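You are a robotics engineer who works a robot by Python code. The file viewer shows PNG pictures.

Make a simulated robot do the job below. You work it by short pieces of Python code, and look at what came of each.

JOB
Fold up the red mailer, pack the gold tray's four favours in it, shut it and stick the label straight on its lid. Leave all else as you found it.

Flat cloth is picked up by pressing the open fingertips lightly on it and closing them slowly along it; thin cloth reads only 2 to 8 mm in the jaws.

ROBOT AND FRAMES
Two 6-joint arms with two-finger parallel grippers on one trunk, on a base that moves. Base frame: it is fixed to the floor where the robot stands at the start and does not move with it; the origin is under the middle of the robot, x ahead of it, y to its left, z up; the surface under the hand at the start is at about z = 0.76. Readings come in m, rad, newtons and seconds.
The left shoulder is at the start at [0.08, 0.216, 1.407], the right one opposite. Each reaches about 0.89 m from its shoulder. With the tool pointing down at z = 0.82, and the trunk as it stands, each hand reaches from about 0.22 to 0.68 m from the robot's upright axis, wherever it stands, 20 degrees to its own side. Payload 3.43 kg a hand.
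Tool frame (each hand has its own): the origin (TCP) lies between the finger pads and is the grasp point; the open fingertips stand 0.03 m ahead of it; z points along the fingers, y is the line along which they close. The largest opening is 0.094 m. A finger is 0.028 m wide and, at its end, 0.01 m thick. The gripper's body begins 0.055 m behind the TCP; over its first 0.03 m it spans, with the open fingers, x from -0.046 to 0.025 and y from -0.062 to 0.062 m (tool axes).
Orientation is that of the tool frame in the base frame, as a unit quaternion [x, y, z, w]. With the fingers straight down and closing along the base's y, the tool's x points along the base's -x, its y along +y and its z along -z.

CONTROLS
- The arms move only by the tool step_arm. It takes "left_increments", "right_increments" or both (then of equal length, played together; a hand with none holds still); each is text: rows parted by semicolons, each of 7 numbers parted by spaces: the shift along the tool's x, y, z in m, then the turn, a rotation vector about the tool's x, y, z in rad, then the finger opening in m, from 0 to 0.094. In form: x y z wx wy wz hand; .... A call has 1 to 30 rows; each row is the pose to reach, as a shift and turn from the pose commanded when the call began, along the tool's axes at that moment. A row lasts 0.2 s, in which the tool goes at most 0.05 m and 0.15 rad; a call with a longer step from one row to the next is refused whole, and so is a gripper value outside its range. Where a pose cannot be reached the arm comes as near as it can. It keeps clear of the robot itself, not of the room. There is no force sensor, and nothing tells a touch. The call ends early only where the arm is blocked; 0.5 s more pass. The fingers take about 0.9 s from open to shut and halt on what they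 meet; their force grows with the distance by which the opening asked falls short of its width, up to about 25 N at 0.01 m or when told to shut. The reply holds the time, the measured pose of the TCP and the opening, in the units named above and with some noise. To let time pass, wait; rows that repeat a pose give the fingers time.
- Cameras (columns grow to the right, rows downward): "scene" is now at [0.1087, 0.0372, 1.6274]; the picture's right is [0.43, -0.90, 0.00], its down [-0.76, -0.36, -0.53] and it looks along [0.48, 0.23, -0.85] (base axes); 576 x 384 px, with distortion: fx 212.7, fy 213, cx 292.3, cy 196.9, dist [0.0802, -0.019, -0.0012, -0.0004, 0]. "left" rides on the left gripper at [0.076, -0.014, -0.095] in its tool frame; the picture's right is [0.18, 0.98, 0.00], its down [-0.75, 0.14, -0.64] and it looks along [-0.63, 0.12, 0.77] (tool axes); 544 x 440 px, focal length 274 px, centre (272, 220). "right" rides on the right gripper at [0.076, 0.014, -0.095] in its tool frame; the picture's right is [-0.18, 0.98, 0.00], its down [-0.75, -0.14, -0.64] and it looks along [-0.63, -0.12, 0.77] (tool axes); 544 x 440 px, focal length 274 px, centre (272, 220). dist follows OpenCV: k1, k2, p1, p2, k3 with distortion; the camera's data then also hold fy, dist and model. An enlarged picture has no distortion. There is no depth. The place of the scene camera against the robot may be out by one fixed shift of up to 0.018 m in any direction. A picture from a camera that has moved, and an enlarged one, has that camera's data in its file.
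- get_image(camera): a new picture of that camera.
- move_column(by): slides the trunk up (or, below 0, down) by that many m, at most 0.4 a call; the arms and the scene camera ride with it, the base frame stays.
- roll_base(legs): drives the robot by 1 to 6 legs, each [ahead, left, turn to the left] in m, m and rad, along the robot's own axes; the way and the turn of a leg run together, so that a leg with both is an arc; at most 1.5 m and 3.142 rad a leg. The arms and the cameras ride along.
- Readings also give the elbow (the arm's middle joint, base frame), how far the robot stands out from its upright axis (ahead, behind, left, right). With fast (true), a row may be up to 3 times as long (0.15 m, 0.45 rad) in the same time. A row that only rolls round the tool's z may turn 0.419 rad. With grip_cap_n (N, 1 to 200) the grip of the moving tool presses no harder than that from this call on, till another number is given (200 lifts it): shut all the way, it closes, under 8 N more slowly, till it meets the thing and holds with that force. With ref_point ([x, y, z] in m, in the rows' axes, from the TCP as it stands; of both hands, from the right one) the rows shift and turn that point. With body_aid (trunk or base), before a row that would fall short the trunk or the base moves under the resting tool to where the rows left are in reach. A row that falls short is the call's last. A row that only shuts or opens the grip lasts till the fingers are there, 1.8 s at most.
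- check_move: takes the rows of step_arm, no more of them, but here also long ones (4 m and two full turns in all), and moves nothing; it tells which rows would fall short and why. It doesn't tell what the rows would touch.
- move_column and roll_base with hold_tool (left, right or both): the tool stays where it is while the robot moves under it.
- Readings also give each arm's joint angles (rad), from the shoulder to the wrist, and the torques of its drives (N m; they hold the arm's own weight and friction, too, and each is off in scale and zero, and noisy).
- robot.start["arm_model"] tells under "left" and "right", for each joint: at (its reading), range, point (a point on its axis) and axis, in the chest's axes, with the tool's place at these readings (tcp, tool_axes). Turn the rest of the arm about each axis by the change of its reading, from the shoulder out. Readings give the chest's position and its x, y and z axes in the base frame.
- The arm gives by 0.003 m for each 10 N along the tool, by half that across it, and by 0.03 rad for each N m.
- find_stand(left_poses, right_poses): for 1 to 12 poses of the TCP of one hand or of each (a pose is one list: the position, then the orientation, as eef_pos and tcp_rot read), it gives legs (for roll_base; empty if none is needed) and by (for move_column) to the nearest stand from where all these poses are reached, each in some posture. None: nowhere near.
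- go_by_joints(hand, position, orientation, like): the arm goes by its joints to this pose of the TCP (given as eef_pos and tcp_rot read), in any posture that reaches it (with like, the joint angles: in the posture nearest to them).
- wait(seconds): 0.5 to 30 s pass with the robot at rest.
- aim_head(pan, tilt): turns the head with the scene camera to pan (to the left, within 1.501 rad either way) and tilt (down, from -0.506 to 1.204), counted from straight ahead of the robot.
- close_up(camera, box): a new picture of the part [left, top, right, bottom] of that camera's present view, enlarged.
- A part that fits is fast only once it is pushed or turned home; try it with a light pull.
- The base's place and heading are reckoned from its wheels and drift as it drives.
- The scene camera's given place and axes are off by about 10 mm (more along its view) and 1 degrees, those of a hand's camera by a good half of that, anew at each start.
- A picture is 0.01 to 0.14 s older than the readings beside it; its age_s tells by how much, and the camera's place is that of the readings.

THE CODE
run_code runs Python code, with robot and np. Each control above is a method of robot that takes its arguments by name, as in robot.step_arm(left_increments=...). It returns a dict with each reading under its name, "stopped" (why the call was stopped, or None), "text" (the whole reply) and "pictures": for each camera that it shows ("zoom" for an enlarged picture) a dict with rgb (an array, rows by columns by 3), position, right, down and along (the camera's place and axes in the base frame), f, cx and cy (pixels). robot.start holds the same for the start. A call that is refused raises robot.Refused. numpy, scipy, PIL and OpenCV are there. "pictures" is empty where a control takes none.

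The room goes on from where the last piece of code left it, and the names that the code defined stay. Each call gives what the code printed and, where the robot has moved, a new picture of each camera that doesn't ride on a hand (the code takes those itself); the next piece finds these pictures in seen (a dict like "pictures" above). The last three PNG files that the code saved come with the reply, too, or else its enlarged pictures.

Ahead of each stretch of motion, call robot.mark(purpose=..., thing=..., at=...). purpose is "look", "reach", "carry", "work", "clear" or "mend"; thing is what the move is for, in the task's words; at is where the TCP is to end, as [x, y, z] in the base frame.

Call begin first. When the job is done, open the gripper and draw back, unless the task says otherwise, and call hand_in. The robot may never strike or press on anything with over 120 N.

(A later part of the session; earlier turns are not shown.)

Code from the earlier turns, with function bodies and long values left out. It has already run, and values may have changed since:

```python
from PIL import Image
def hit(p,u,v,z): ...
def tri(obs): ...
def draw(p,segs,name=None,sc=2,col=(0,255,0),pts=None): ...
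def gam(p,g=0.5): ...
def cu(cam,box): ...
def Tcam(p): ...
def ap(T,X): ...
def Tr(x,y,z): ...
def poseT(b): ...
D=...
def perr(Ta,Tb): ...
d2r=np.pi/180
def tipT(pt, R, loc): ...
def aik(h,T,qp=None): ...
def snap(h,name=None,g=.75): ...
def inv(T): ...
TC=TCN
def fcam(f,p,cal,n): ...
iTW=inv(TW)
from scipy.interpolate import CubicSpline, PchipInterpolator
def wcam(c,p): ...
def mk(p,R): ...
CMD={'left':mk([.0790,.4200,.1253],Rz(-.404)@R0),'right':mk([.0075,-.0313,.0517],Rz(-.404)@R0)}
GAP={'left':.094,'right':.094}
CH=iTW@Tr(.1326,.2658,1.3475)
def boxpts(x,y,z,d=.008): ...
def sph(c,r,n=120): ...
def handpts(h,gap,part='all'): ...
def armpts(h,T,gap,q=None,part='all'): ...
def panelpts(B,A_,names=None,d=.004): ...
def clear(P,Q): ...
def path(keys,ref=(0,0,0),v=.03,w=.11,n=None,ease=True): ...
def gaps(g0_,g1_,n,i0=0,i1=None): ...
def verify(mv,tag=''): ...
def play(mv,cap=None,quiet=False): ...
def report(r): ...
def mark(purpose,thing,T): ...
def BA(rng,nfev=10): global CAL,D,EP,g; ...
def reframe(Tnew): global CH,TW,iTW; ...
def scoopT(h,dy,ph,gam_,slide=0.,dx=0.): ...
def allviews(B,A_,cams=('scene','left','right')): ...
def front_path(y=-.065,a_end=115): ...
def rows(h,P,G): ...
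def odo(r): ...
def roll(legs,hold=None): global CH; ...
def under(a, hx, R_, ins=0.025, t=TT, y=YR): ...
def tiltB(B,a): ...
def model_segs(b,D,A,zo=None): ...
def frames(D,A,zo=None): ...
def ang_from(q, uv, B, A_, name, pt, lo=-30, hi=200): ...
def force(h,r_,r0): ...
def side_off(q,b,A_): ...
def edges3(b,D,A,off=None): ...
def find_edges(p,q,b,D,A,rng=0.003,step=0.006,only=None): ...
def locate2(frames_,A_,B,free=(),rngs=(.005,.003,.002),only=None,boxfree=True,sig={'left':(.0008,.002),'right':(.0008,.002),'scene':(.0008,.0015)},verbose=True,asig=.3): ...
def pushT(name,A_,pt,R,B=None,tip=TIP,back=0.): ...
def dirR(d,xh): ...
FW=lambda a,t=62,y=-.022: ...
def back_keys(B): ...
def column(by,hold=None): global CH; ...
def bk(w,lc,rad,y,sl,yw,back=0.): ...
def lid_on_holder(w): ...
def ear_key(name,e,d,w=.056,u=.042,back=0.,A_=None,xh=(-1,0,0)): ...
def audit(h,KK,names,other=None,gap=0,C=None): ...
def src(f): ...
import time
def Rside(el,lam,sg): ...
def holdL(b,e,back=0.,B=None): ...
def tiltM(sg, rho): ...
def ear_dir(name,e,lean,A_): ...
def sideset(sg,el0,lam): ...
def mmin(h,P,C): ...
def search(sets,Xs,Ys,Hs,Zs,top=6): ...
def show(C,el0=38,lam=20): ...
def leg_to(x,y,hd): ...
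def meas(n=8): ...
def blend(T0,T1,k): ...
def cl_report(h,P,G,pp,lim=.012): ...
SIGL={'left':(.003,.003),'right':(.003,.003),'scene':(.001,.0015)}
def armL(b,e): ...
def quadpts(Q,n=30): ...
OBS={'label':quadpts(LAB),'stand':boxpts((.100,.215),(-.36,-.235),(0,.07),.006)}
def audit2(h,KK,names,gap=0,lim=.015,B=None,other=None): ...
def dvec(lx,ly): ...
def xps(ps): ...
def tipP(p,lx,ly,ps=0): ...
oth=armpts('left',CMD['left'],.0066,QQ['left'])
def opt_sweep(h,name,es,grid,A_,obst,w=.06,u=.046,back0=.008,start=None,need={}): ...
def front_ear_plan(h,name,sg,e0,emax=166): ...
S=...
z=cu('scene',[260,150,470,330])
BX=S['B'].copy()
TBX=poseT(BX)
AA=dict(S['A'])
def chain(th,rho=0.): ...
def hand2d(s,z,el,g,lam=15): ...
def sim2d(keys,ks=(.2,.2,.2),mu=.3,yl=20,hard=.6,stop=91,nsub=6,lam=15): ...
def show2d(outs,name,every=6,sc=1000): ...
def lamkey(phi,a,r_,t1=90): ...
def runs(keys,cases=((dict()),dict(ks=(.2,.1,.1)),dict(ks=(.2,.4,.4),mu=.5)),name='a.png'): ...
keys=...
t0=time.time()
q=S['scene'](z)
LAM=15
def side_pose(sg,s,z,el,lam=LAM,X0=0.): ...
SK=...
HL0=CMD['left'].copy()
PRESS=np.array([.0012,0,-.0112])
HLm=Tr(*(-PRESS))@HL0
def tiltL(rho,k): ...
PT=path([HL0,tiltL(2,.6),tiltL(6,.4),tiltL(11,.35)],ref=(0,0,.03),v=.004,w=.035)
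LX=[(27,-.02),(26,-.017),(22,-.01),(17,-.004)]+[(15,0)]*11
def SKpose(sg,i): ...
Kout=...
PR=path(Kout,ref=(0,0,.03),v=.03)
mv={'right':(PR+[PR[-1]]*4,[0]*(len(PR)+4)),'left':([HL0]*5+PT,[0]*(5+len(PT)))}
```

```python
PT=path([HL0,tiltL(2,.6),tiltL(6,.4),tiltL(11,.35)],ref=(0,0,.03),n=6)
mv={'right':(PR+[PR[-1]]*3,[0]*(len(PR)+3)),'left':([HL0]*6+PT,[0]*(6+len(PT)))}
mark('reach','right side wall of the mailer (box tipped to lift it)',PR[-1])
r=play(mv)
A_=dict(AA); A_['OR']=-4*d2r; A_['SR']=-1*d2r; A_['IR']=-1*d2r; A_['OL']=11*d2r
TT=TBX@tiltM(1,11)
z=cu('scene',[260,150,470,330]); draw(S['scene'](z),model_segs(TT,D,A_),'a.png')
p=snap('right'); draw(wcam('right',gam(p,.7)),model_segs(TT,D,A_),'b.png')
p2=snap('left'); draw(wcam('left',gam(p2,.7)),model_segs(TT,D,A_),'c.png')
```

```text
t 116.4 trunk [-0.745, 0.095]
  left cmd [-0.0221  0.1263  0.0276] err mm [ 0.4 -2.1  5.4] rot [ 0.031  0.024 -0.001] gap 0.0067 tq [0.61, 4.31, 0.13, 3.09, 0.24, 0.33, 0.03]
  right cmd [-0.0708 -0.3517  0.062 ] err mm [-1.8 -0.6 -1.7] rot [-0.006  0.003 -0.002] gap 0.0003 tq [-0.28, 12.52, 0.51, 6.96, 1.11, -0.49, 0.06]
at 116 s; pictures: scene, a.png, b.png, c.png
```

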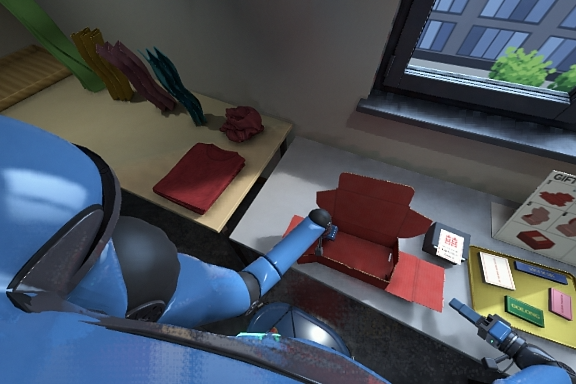

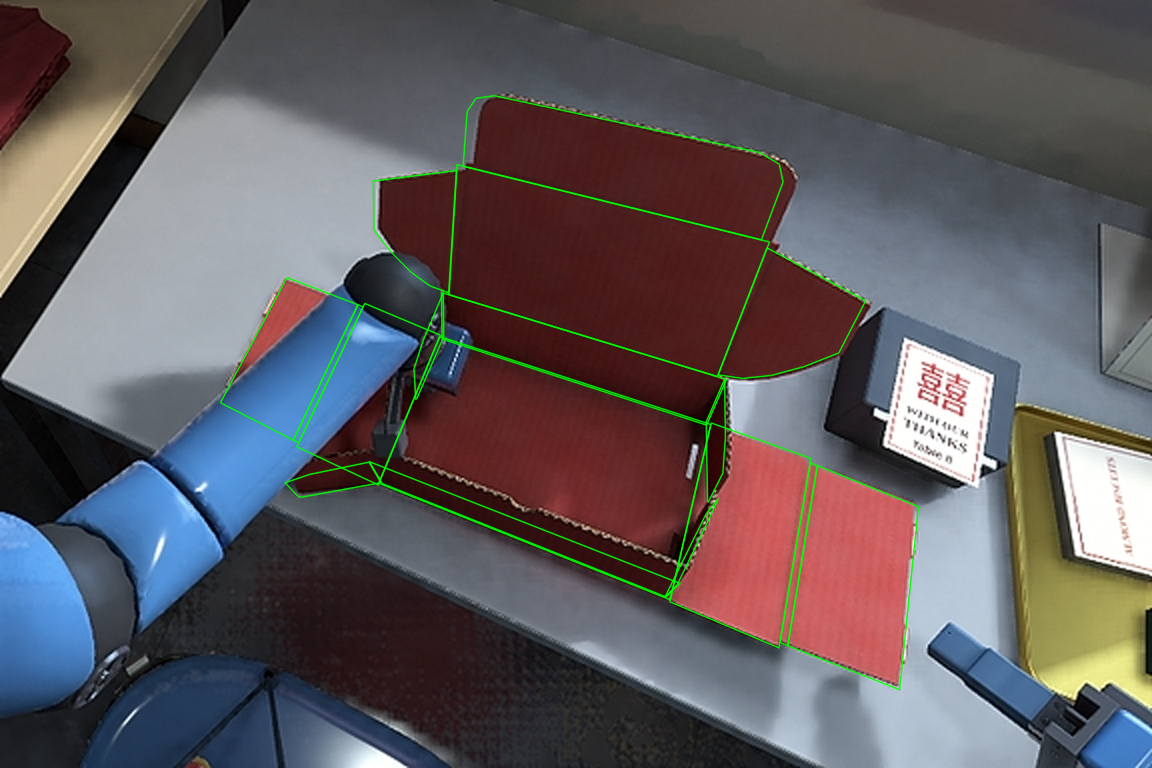

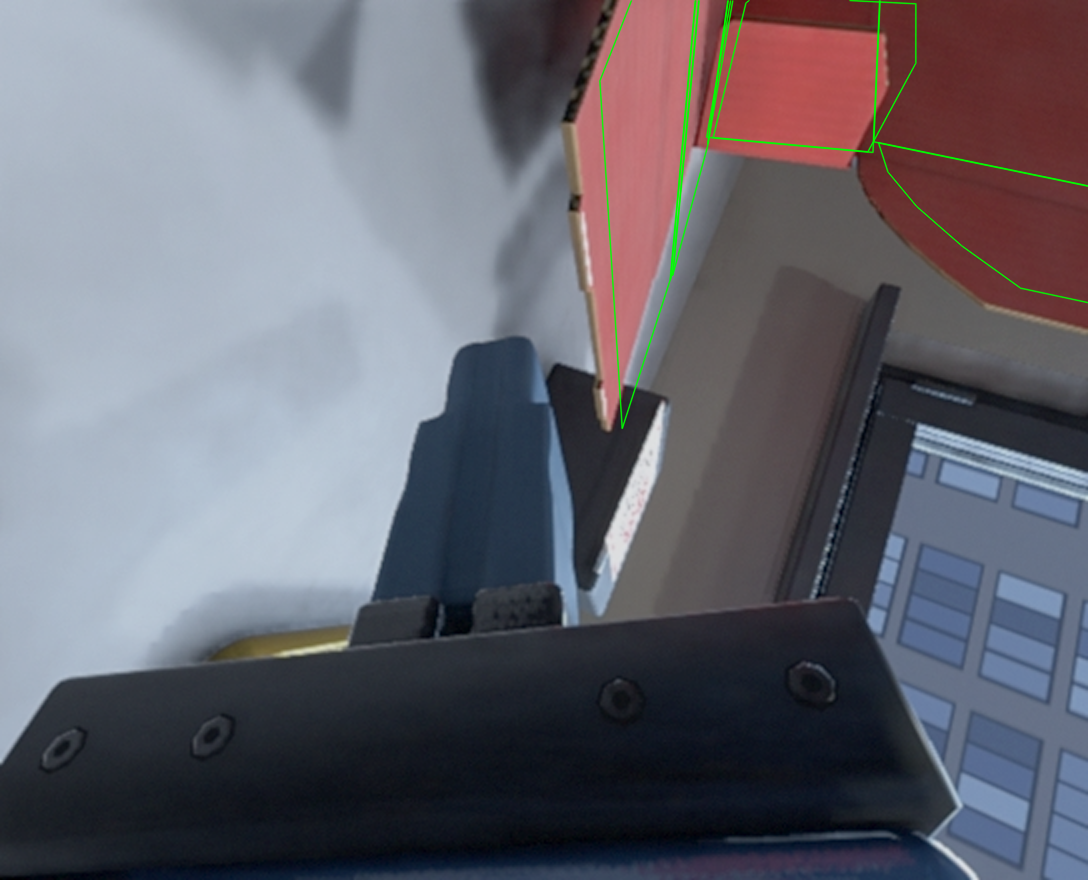

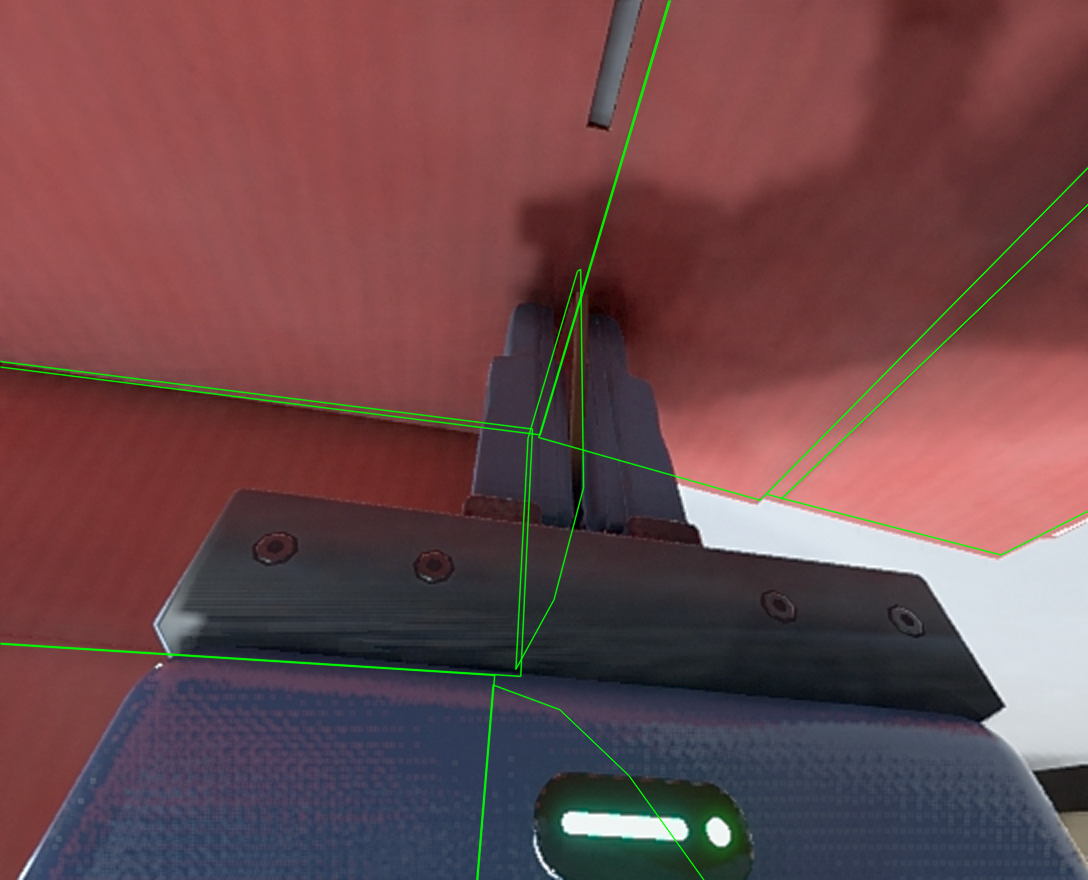

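```python
qs=S['scene'](z); qr=wcam('right',p)
for a,b in (((899,688),(571,123)),((920,506),(610,430))):
    X,e=tri([(qs,a[0]/2,a[1]/2),(qr,b[0]/2,b[1]/2)]); print(ap(inv(TBX),X),np.round(e,4))
print(perr(CMD['right'],iTW@Tcam(p)@inv(TC['right'])))
```

```text
[-0.0714 -0.292   0.0612] [0.0016 0.0016]
[ 0.0784 -0.2912  0.0618] [0.001 0.001]
[-0.0002  0.0004 -0.0007 -0.0056  0.0004 -0.0007]
at 116 s; pictures: none, as the robot has not moved
```

```python
Pin=path([CMD['right'],side_pose(-1,.166,.028,28,28,-.023),side_pose(-1,.145,.018,28,27.5,-.021),SKpose(-1,0)],ref=(0,0,.03),n=5)
Pup=path([SKpose(-1,0),SKpose(-1,1),SKpose(-1,2)],ref=(0,0,.03),n=6)
PU=path([CMD['left'],tiltL(6,.42),tiltL(2,.62),HL0],ref=(0,0,.03),n=6)
mv={'right':(Pin+Pup,[0]*11),'left':([CMD['left']]*5+PU,[0]*11)}
verify(mv)
mark('work','right side wall of the mailer, lifted',Pup[-1])
r=play(mv)
A_=dict(AA); A_['OR']=25*d2r; A_['SR']=9*d2r; A_['IR']=8*d2r
V=allviews(BX,AA,cams=('scene','left'))
S=locate2(V,AA,BX,free=('B','LID','F'),rngs=(.006,.003,.002),only=['base','F','OL','IL','TK','DL','DR'],sig=SIGL)
z=cu('scene',[260,150,470,330]); draw(S['scene'](z),model_segs(S['B'],D,A_),'a.png')
p=snap('right'); draw(wcam('right',gam(p,.7)),model_segs(S['B'],D,A_),'b.png')
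```

```text
right rows 11 step [0.016 0.022] margin 0.33 j4 row0 dq 0.04 zmin 0.0072
 left rows 11 step [0.0038 0.0363] margin 0.78 j4 row9 dq 0.05 zmin -0.0119
 arm-arm 0.304 row 10
t 119.1 trunk [-0.745, 0.095]
  left cmd [-0.0212  0.1197  0.0206] err mm [-1.3  0.3 11.3] rot [-0.005  0.008  0.002] gap 0.0066 tq [-1.72, 4.36, -0.08, 1.33, 0.53, 0.81, 0.02]
  right cmd [-0.0536 -0.2655  0.056 ] err mm [-1.2 -0.8 -0.9] rot [-0.006 -0.008 -0.006] gap 0.0003 tq [-0.78, 11.16, 0.2, 8.09, 1.63, -0.35, 0.01]
n [449, 55] med 0.33 B [-0.0487 -0.0015  0.      0.0262] B 86.2(0.2) LID -7.6(0.2) F 81.8(17.2) noise 0.0065
at 119 s; pictures: scene, a.png, b.png
```

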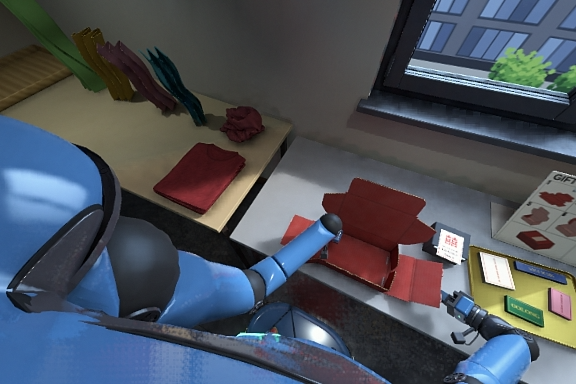

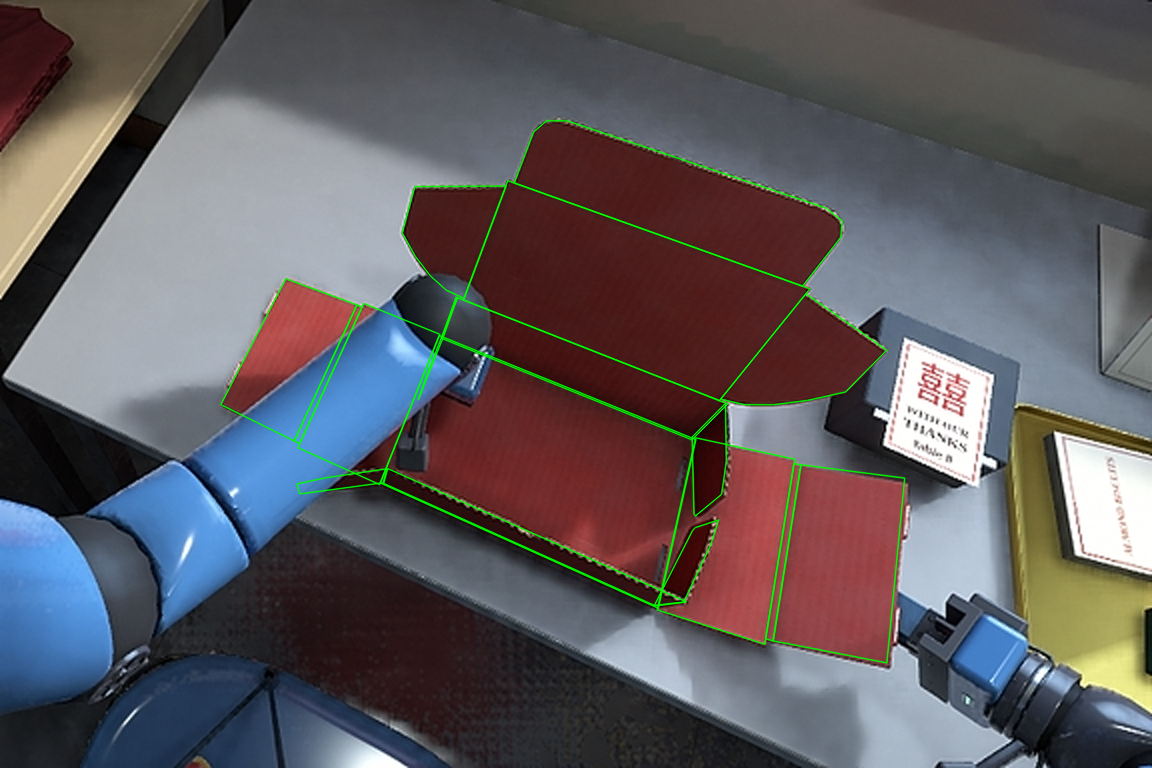

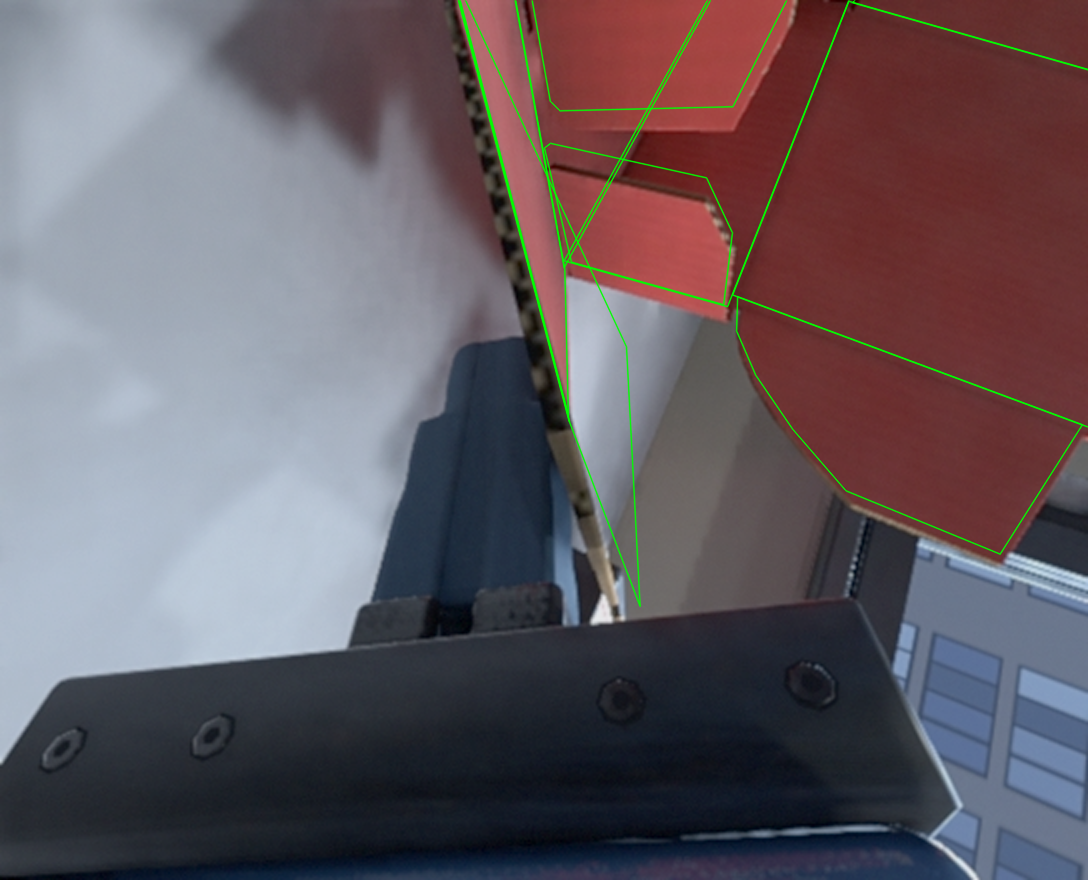

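```python
SIG1={'left':(.0012,.003),'right':(.0012,.003),'scene':(.001,.0015)}
V=allviews(BX,A_)
S=locate2(V,A_,BX,free=('B','LID','F','OR','IR','EBR','EFR','DR','DL','EFL'),rngs=(.006,.004,.003,.002),only=['base','F','OL','IL','TK','DL','DR','OR','IR','EFL'],sig=SIG1)
for h in CMD: print(h,perr(CMD[h],S[h+'_tool']))
MS=meas(); print([perr(CMD[h],MS[h]) for h in CMD])
z=cu('scene',[260,150,470,330]); draw(S['scene'](z),model_segs(S['B'],D,S['A']),'a.png')
p=cu('right',[200,0,544,278]); draw(S['right'](gam(p,.7)),model_segs(S['B'],D,S['A']),'b.png')
p2=snap('left'); draw(S['left'](gam(p2,.7)),model_segs(S['B'],D,S['A']),'c.png')
```

```text
n [635, 54, 41] med 0.29 B [-0.0468 -0.0041  0.      0.023 ] B 85.8(0.3) LID -6.9(0.4) F 83.6(7.8) OR 24.3(0.2) IR 3.4(0.4) EBR 79.0(17.2) EFR 79.0(17.2) DR 0.9(0.2) DL 10.1(0.2) EFL -30.6(15.3) noise 0.0032
left [-0.0005  0.0031  0.0105 -0.0127  0.0096  0.002 ]
right [-0.0015  0.0031  0.0002 -0.006  -0.0064 -0.0009]
[array([ 0.001 ,  0.0003,  0.0102, -0.0068,  0.0094, -0.0009]), array([-0.0013,  0.0019,  0.0014, -0.0041, -0.0066, -0.0031])]
at 119 s; pictures: a.png, b.png, c.png
```

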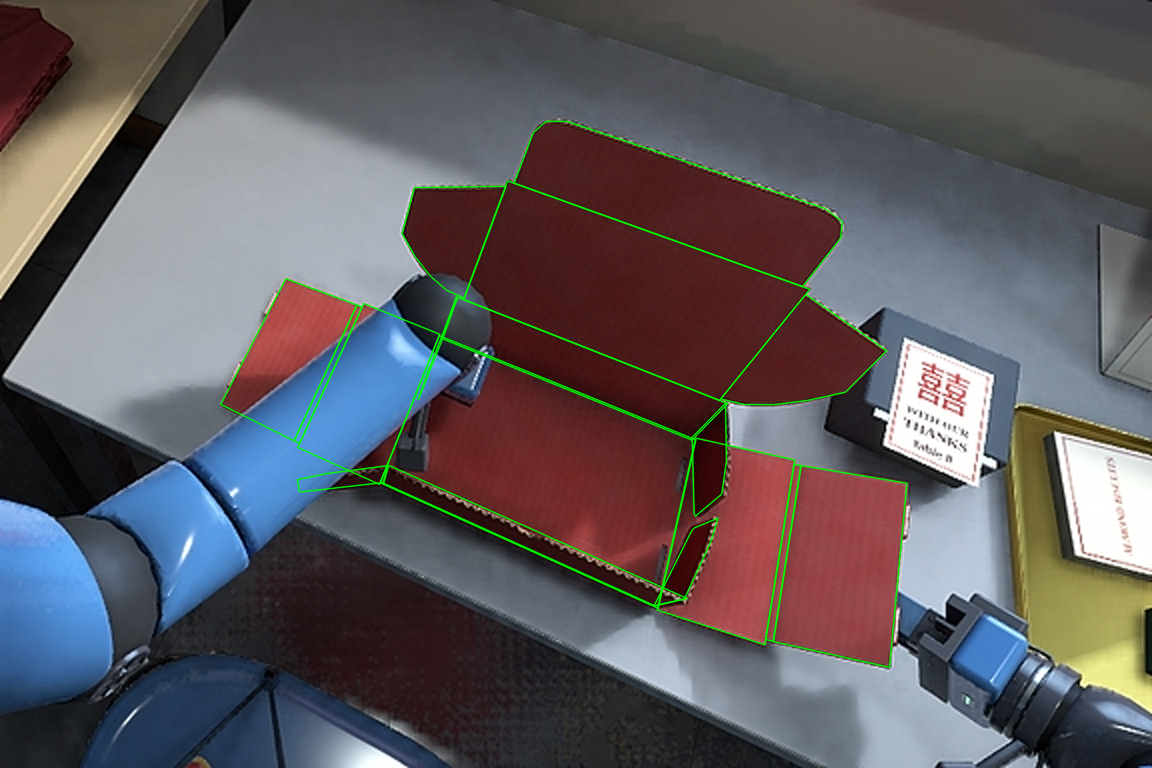

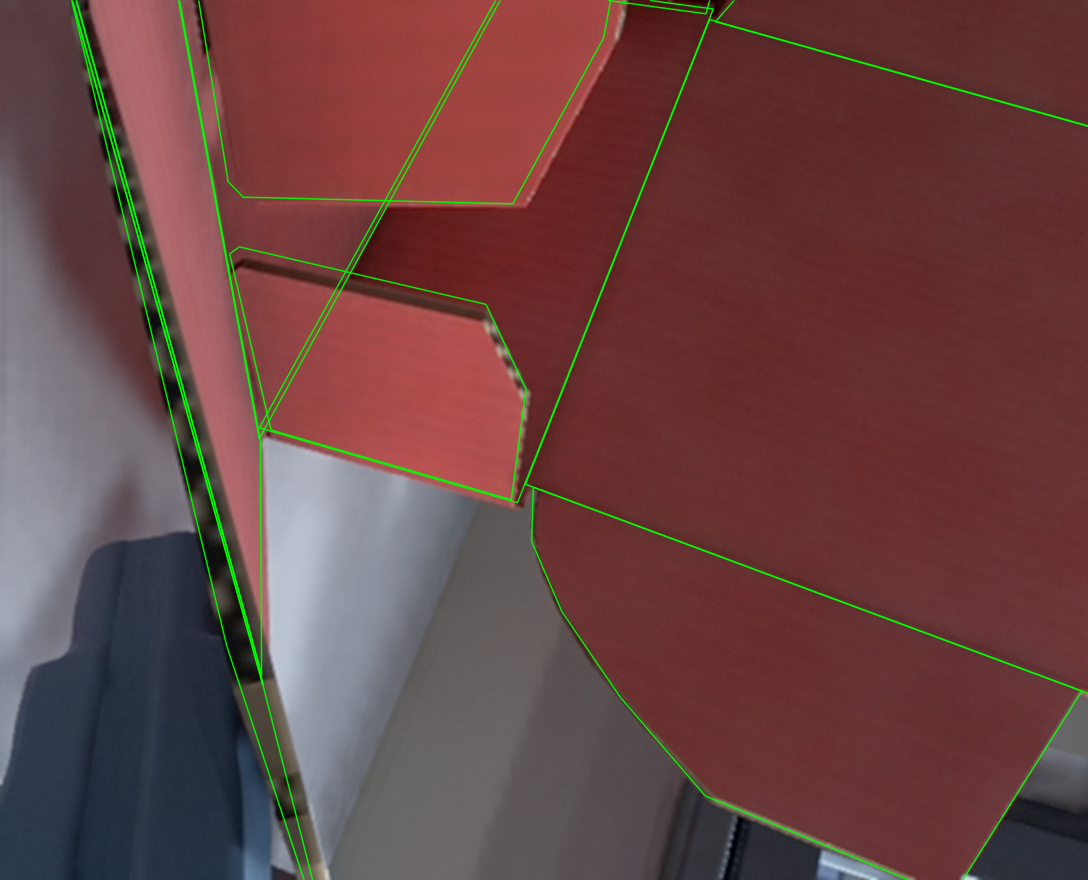

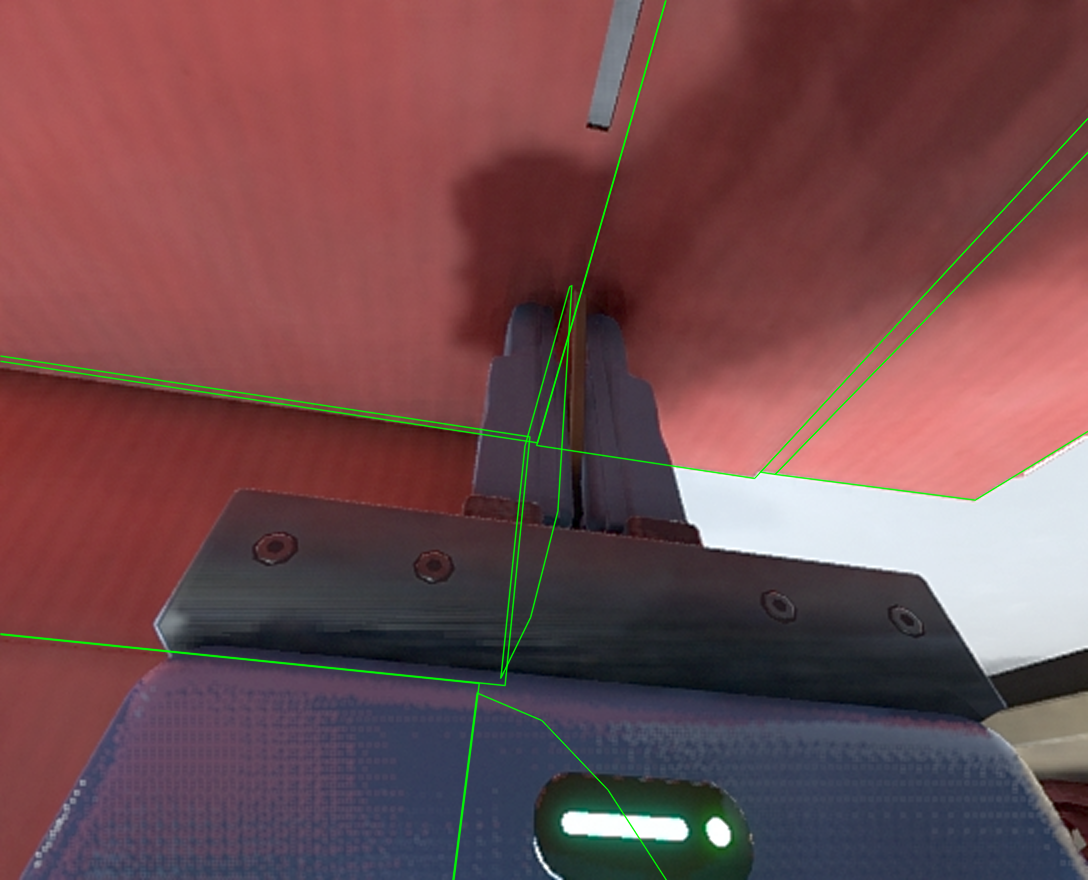

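```python
BX=np.array([-.047,-.006,0,.023]); TBX=poseT(BX); AA=dict(S['A']); AA['F']=82*d2r; AA['EFL']=-31*d2r
def SKpath(sg,ts,lead=.45,SKk=None,off=(0,0)):
    K=np.c_[np.array(SK if SKk is None else SKk),np.array(LX)]; f=PchipInterpolator(np.arange(len(K)),K); P=[];G=[]
    for t in ts:
        k=f(t); P.append(side_pose(sg,k[1]+off[0],k[2]+off[1],k[3],k[5],k[6])); G.append(float(f(min(t+lead,ts[-1]))[4]))
    return P,G
def fixg(G,g0):
    out=[]; cur=g0
    for g_ in G:
        if abs(g_-cur)>=.0032: cur=g_
        out.append(cur)
    return out
ts=[2.3,2.75,3.25,3.75,4.25,4.75,5.25,5.75,6.25,6.75,7.2,7.6,8]
P,G=SKpath(-1,ts); G=fixg(G,0); print(np.round(G,4))
HL1=Tr(*PRESS)@TBX@tiltM(1,-.8)@inv(TBX)@HLm
mv={'right':(P,G),'left':([blend(HL0,HL1,.5),HL1],[0,0])}; verify(mv)
mark('work','right side wall of the mailer, folded up',P[-1])
r=play(mv)
A_=dict(AA); A_.update(OR=90*d2r,SR=32*d2r,IR=22*d2r,EBR=90*d2r,EFR=90*d2r)
z=cu('scene',[260,150,470,330]); draw(S['scene'](z),model_segs(BX,D,A_),'a.png')
p=snap('right'); draw(wcam('right',gam(p,.7)),model_segs(BX,D,A_),'b.png')
```

```text
[0.     0.     0.     0.     0.0074 0.0149 0.0231 0.0311 0.0389 0.0455 0.0506 0.0539 0.0539]
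 right rows 13 step [0.0126 0.0431] margin 0.32 j4 row3 dq 0.06 zmin 0.0345
 left rows 2 step [0.0002 0.007 ] margin 0.78 j4 row1 dq 0.04 zmin -0.0121
 arm-arm 0.173 row 12
t 122.2 trunk [-0.745, 0.095]
  left cmd [-0.0212  0.1192  0.0206] err mm [-0.6  0.3 11.9] rot [-0.009  0.008  0.003] gap 0.0066 tq [-1.62, 4.18, 0.33, 1.01, 0.54, 0.82, -0.27]
  right cmd [-0.038  -0.1483  0.0986] err mm [ 0.5 -0.9  0.9] rot [-0.001 -0.003 -0.001] gap 0.0535 tq [-1.53, 6.73, 0.22, 8.84, 1.35, -0.32, 0.05]
at 122 s; pictures: scene, a.png, b.png
```

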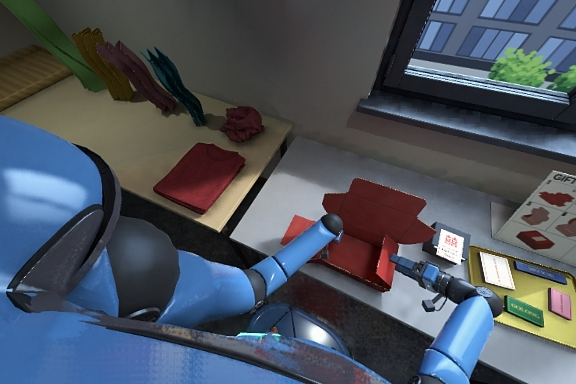

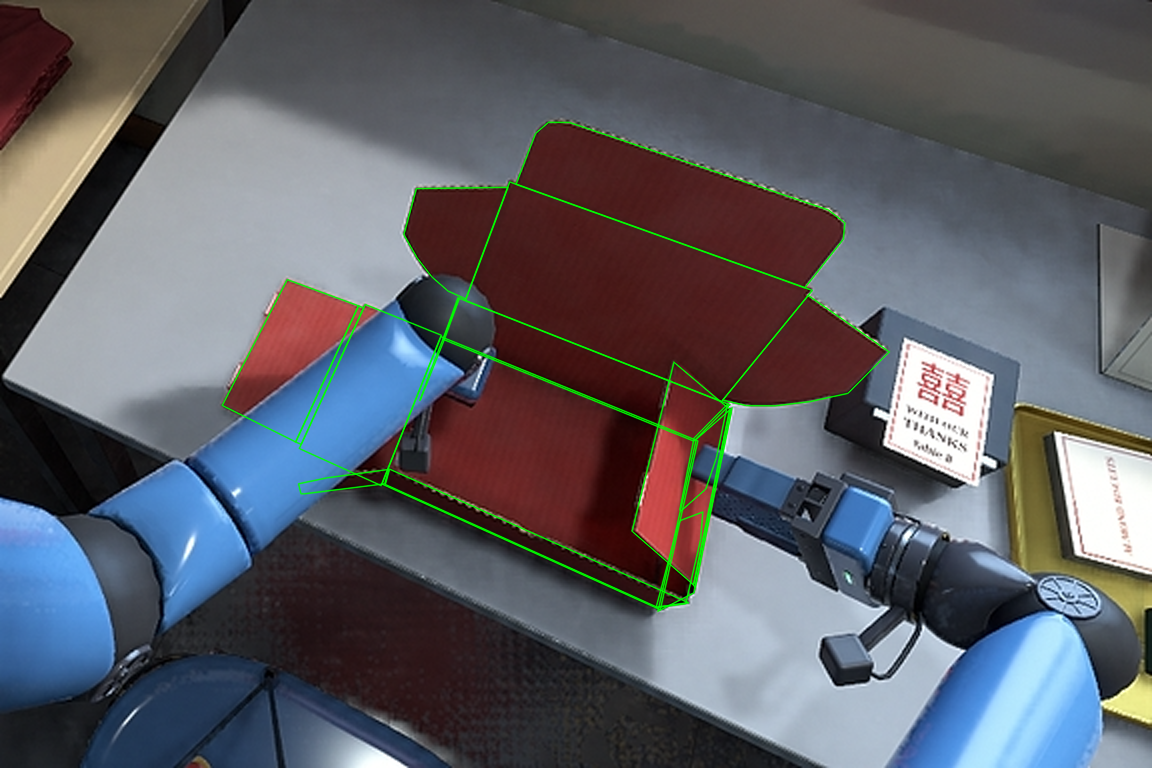

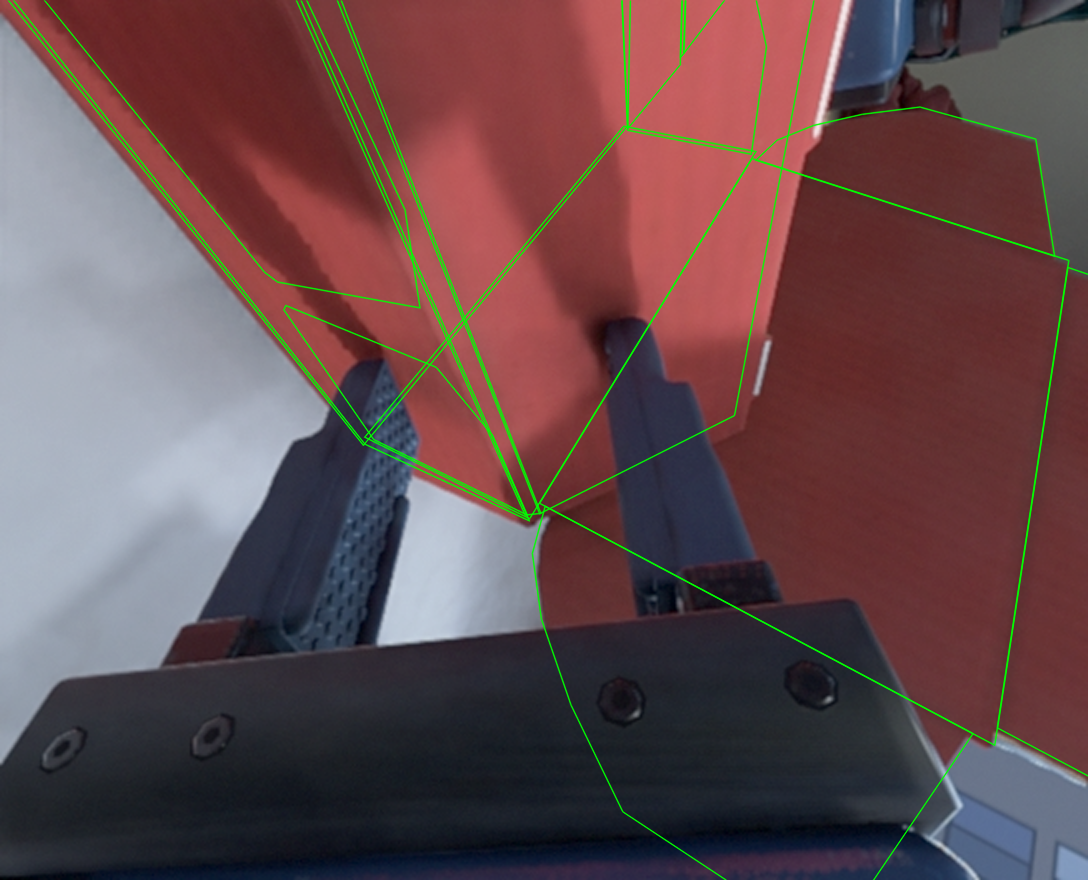

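```python
ts=[8.35,8.8,9.3,9.8,10.3,10.75,11.2,11.65,12.1,12.55,13,13.4,13.75,14]
P,G=SKpath(-1,ts,lead=.25); G=fixg(G,GAP['right']); print(np.round(G,4))
mv={'right':(P,G)}; verify(mv)
mark('work','right inner wall of the mailer, rolled over',P[-1])
r=play(mv)
print(r['text'][:200])
A_=dict(AA); A_.update(OR=89*d2r,SR=88*d2r,IR=83*d2r,EBR=90*d2r,EFR=90*d2r)
z=cu('scene',[350,225,420,305]); draw(S['scene'](gam(z,.6)),model_segs(BX,D,A_),'a.png')
p=snap('right'); draw(wcam('right',gam(p,.6)),model_segs(BX,D,A_),'b.png')
```

```text
[0.059  0.059  0.059  0.059  0.059  0.054  0.0483 0.041  0.0343 0.0279 0.0229 0.0192 0.0192 0.0192]
 right rows 14 step [0.0048 0.0863] margin 0.42 j4 row0 dq 0.09 zmin 0.0202
 arm-arm 0.153 row 5
t 125.2 trunk [-0.745, 0.095]
  left cmd [-0.0212  0.1192  0.0206] err mm [-0.5  0.3 11.9] rot [-0.011  0.008  0.003] gap 0.0066 tq [-1.27, 4.33, 0.24, 0.72, 0.27, 0.57, -0.22]
  right cmd [-0.0384 -0.1297  0.0544] err mm [0.9 0.1 3.4] rot [-0.006 -0.01  -0.004] gap 0.0214 tq [-0.32, 4.74, 0.28, 6.26, 0.73, -0.03, -0.12]
time_s: 125.2
left_eef_pos: [0.5054, 0.4062, 0.7961]
left_tcp_rot: [-0.208, 0.97, 0.027, 0.119]
left_finger_gap: 0.0066
left_joint angles: [-0.412, 0.091, 0.0, 1.4, -0.106, -1.272, 0.443]
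left_joint t
at 125 s; pictures: scene, a.png, b.png
```

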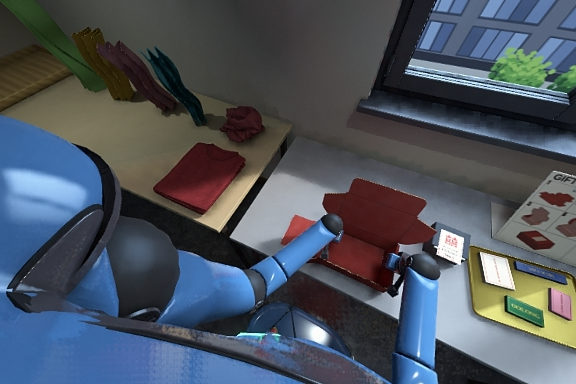

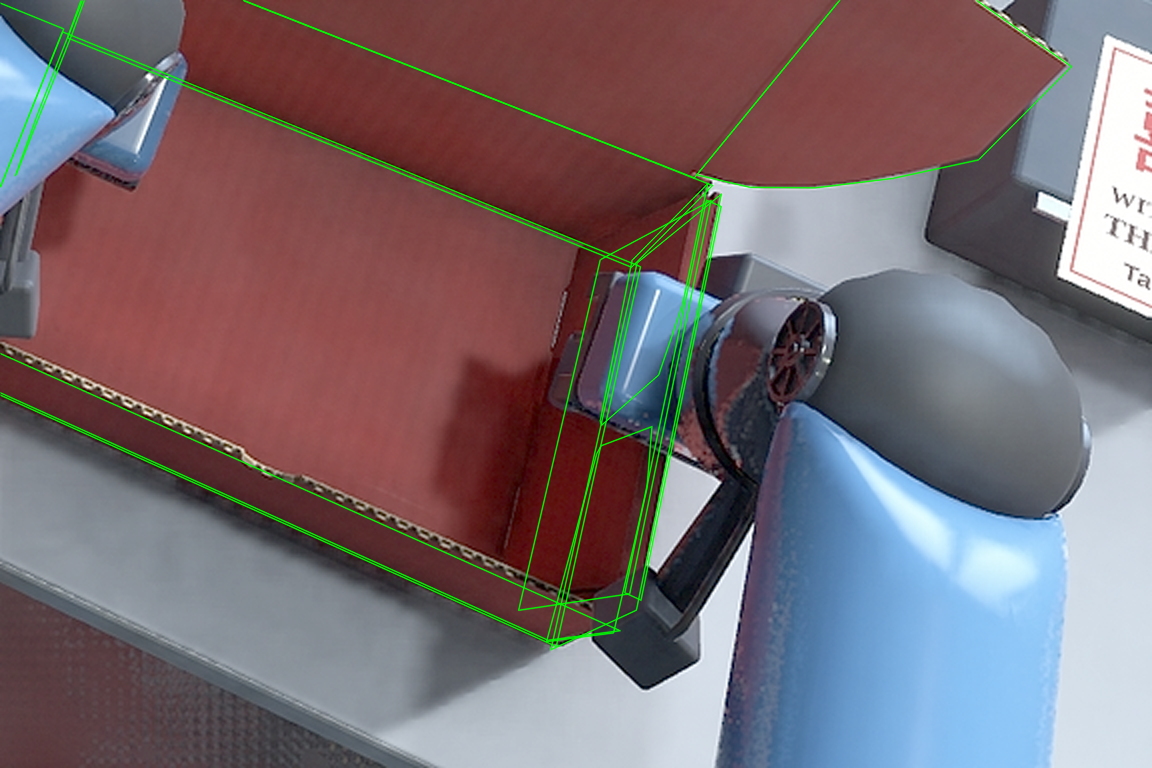

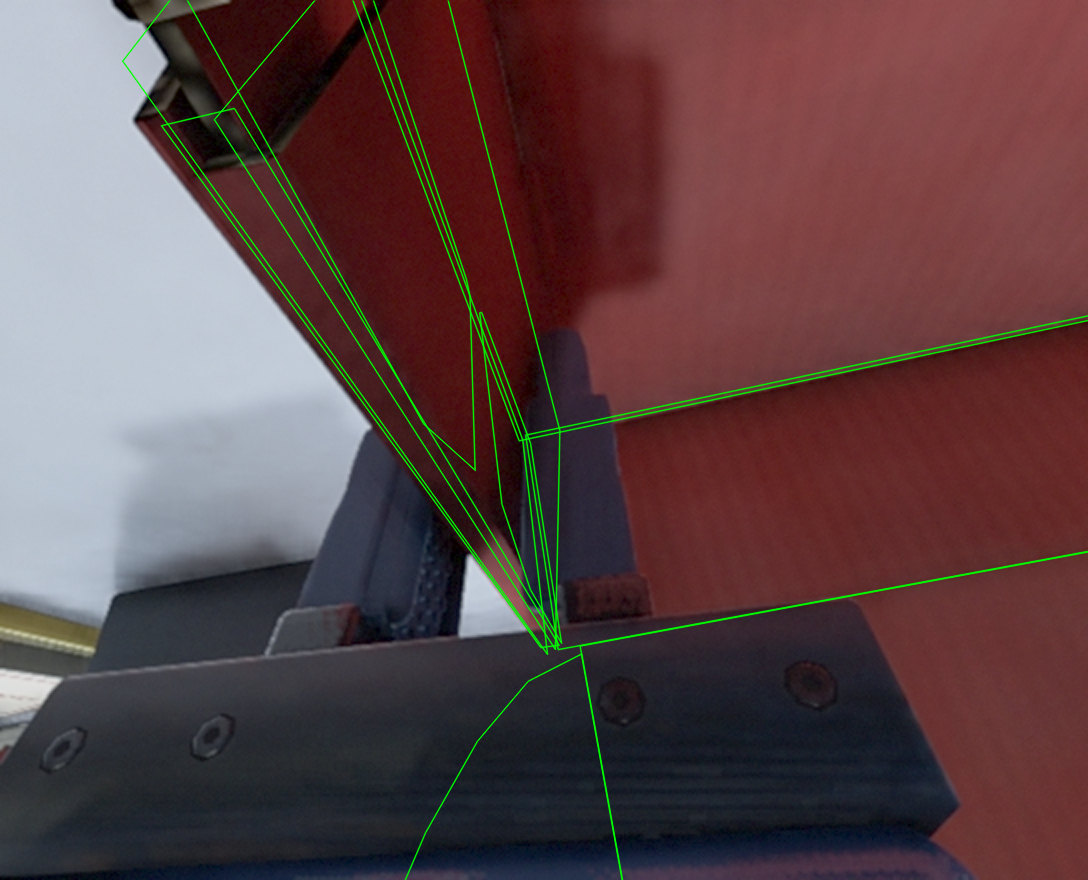

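```python
T1=side_pose(-1,-.0033,.0255,90)
P=path([CMD['right'],T1],ref=(0,0,.03),n=4)+[T1]
G=[.014,.008,.002,0,0]
mark('work','right inner wall of the mailer, pressed out against the ears',T1)
r=play({'right':(P,G)})
print([l for l in r['text'].split('\n') if ':' not in l or 'click' in l.lower()], [k for k in r.keys()])
A_=dict(AA); A_.update(OR=90*d2r,SR=90*d2r,IR=90*d2r,EBR=90*d2r,EFR=90*d2r)
z=cu('scene',[365,240,415,300]); Image.fromarray(gam(z,.5)['rgb']).resize((z['rgb'].shape[1]*2,z['rgb'].shape[0]*2),Image.BICUBIC).save('a.png')
p=snap('right'); draw(wcam('right',gam(p,.5)),[],'b.png')
```

```text
t 126.6 trunk [-0.745, 0.095]
  left cmd [-0.0212  0.1192  0.0206] err mm [-0.5  0.1 11.9] rot [-0.011  0.008  0.002] gap 0.0066 tq [-1.75, 4.54, 0.01, 1.06, 0.48, 0.69, -0.21]
  right cmd [-0.0384 -0.1302  0.0581] err mm [ 0.6 -1.5 -0.5] rot [ 0.013 -0.001 -0.003] gap 0.0154 tq [-1.45, 6.67, -0.11, 10.23, 0.08, 0.12, -0.07]
[] ['stopped', 'text', 'time_s', 'left_eef_pos', 'left_tcp_rot', 'left_finger_gap', 'left_joint angles', 'left_joint torques', 'left_elbow', 'right_eef_pos', 'right_tcp_rot', 'right_finger_gap', 'right_joint angles', 'right_joint torques', 'right_elbow', "right joints allow a turn about the tool's z of", 'trunk travel left (down, up)', 'robot x, y, heading', 'stands out', 'chest position', 'chest axes', 'head pan, tilt', 'pictures']
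at 127 s; pictures: scene, a.png, b.png
```

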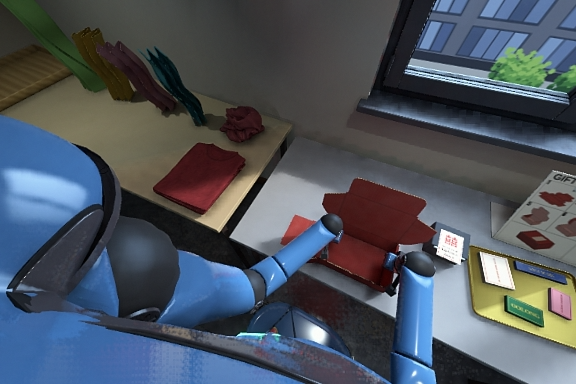

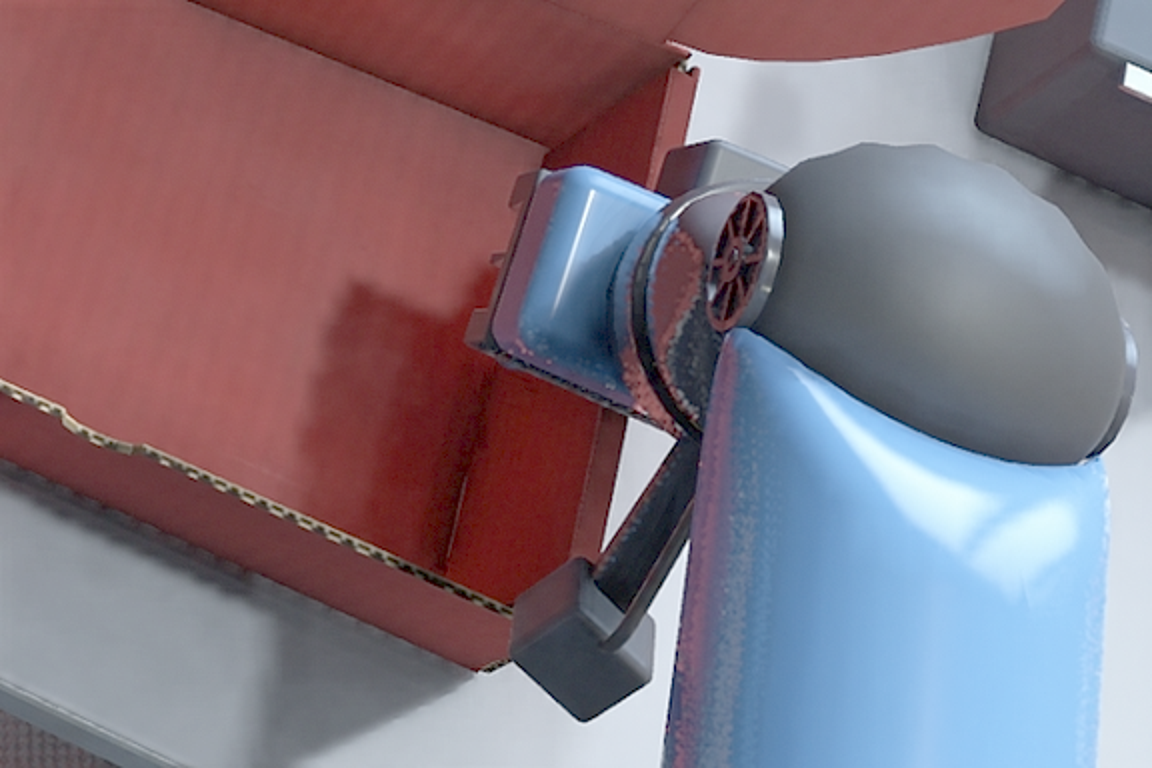

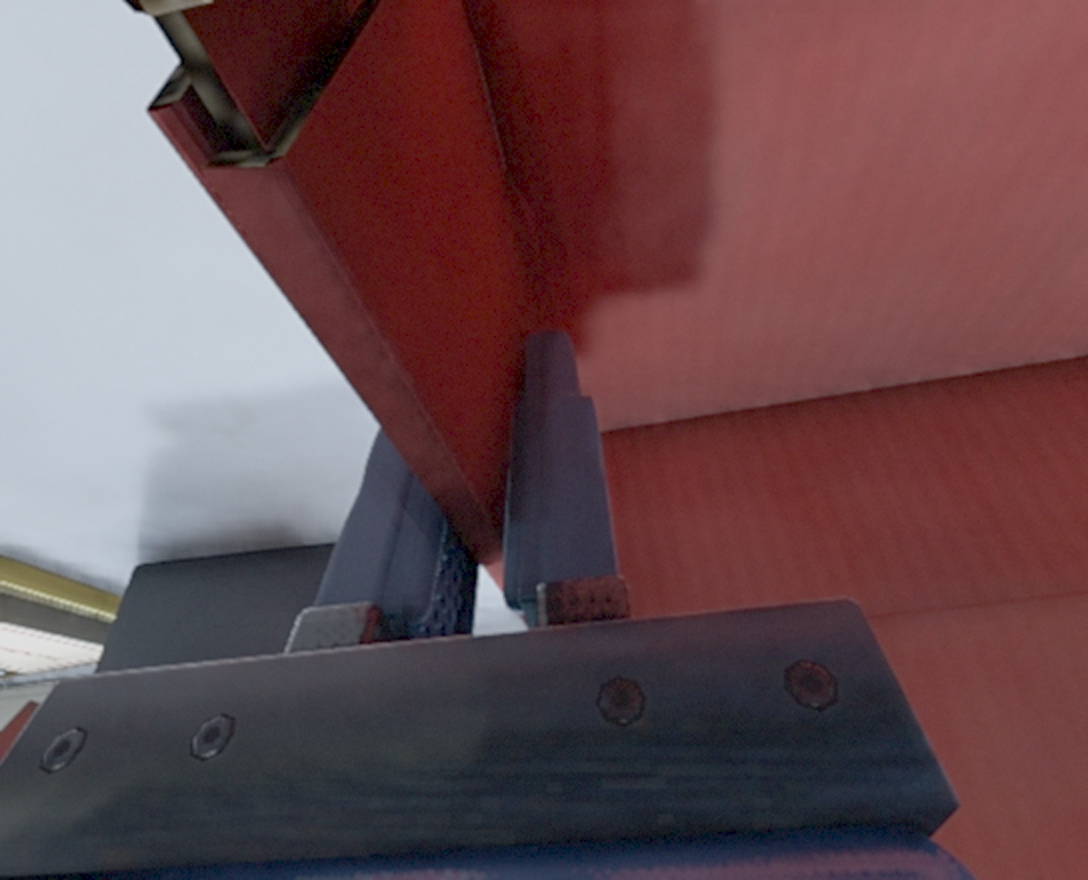

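```python
A_=dict(AA); A_.update(OR=90*d2r,SR=90*d2r,IR=90*d2r,EBR=90*d2r,EFR=90*d2r,F=87*d2r)
V=allviews(BX,A_,cams=('scene','left'))
S=locate2(V,A_,BX,free=('B','LID','DR','DL'),rngs=(.004,.003,.002),only=['base','OL','IL','TK','DL','DR'],sig=SIG1)
def yl(Y,z,x0=-.076,x1=.076): return ap(poseT(S['B']),np.array([[x0,Y,z],[x1,Y,z]]))
z=cu('scene',[375,255,403,290]); q=S['scene'](gam(z,.42))
draw(q,[yl(-.1207,0,.0,.01),yl(-.1157,0,.0,.01),yl(-.1107,0,.0,.01),yl(-.1207,0,-.03,-.02),yl(-.1157,0,-.03,-.02),yl(-.1107,0,-.03,-.02),yl(-.1207,.0825,-.06,-.05),yl(-.129,.0825,-.06,-.05)],'a.png')
p=cu('right',[40,0,330,235]); q=wcam('right',gam(p,.42))
draw(q,[yl(-.1207,0,-.03,-.02),yl(-.1157,0,-.03,-.02),yl(-.1107,0,-.03,-.02),yl(-.1207,.0825,-.06,-.05),yl(-.129,.0825,-.06,-.05),yl(-.1207,.0825,-.03,-.02),yl(-.129,.0825,-.03,-.02)],'b.png')
p2=cu('left',[0,0,200,160]); draw(S['left'](gam(p2,.5)),[yl(-.1207,0),yl(-.1107,0)],'c.png')
```

```text
n [425, 55] med 0.24 B [-0.0466 -0.0076  0.      0.0255] B 86.0(0.3) LID -7.2(0.4) DR 1.1(0.3) DL 9.7(0.3) noise 0.0016
at 127 s; pictures: a.png, b.png, c.png
```

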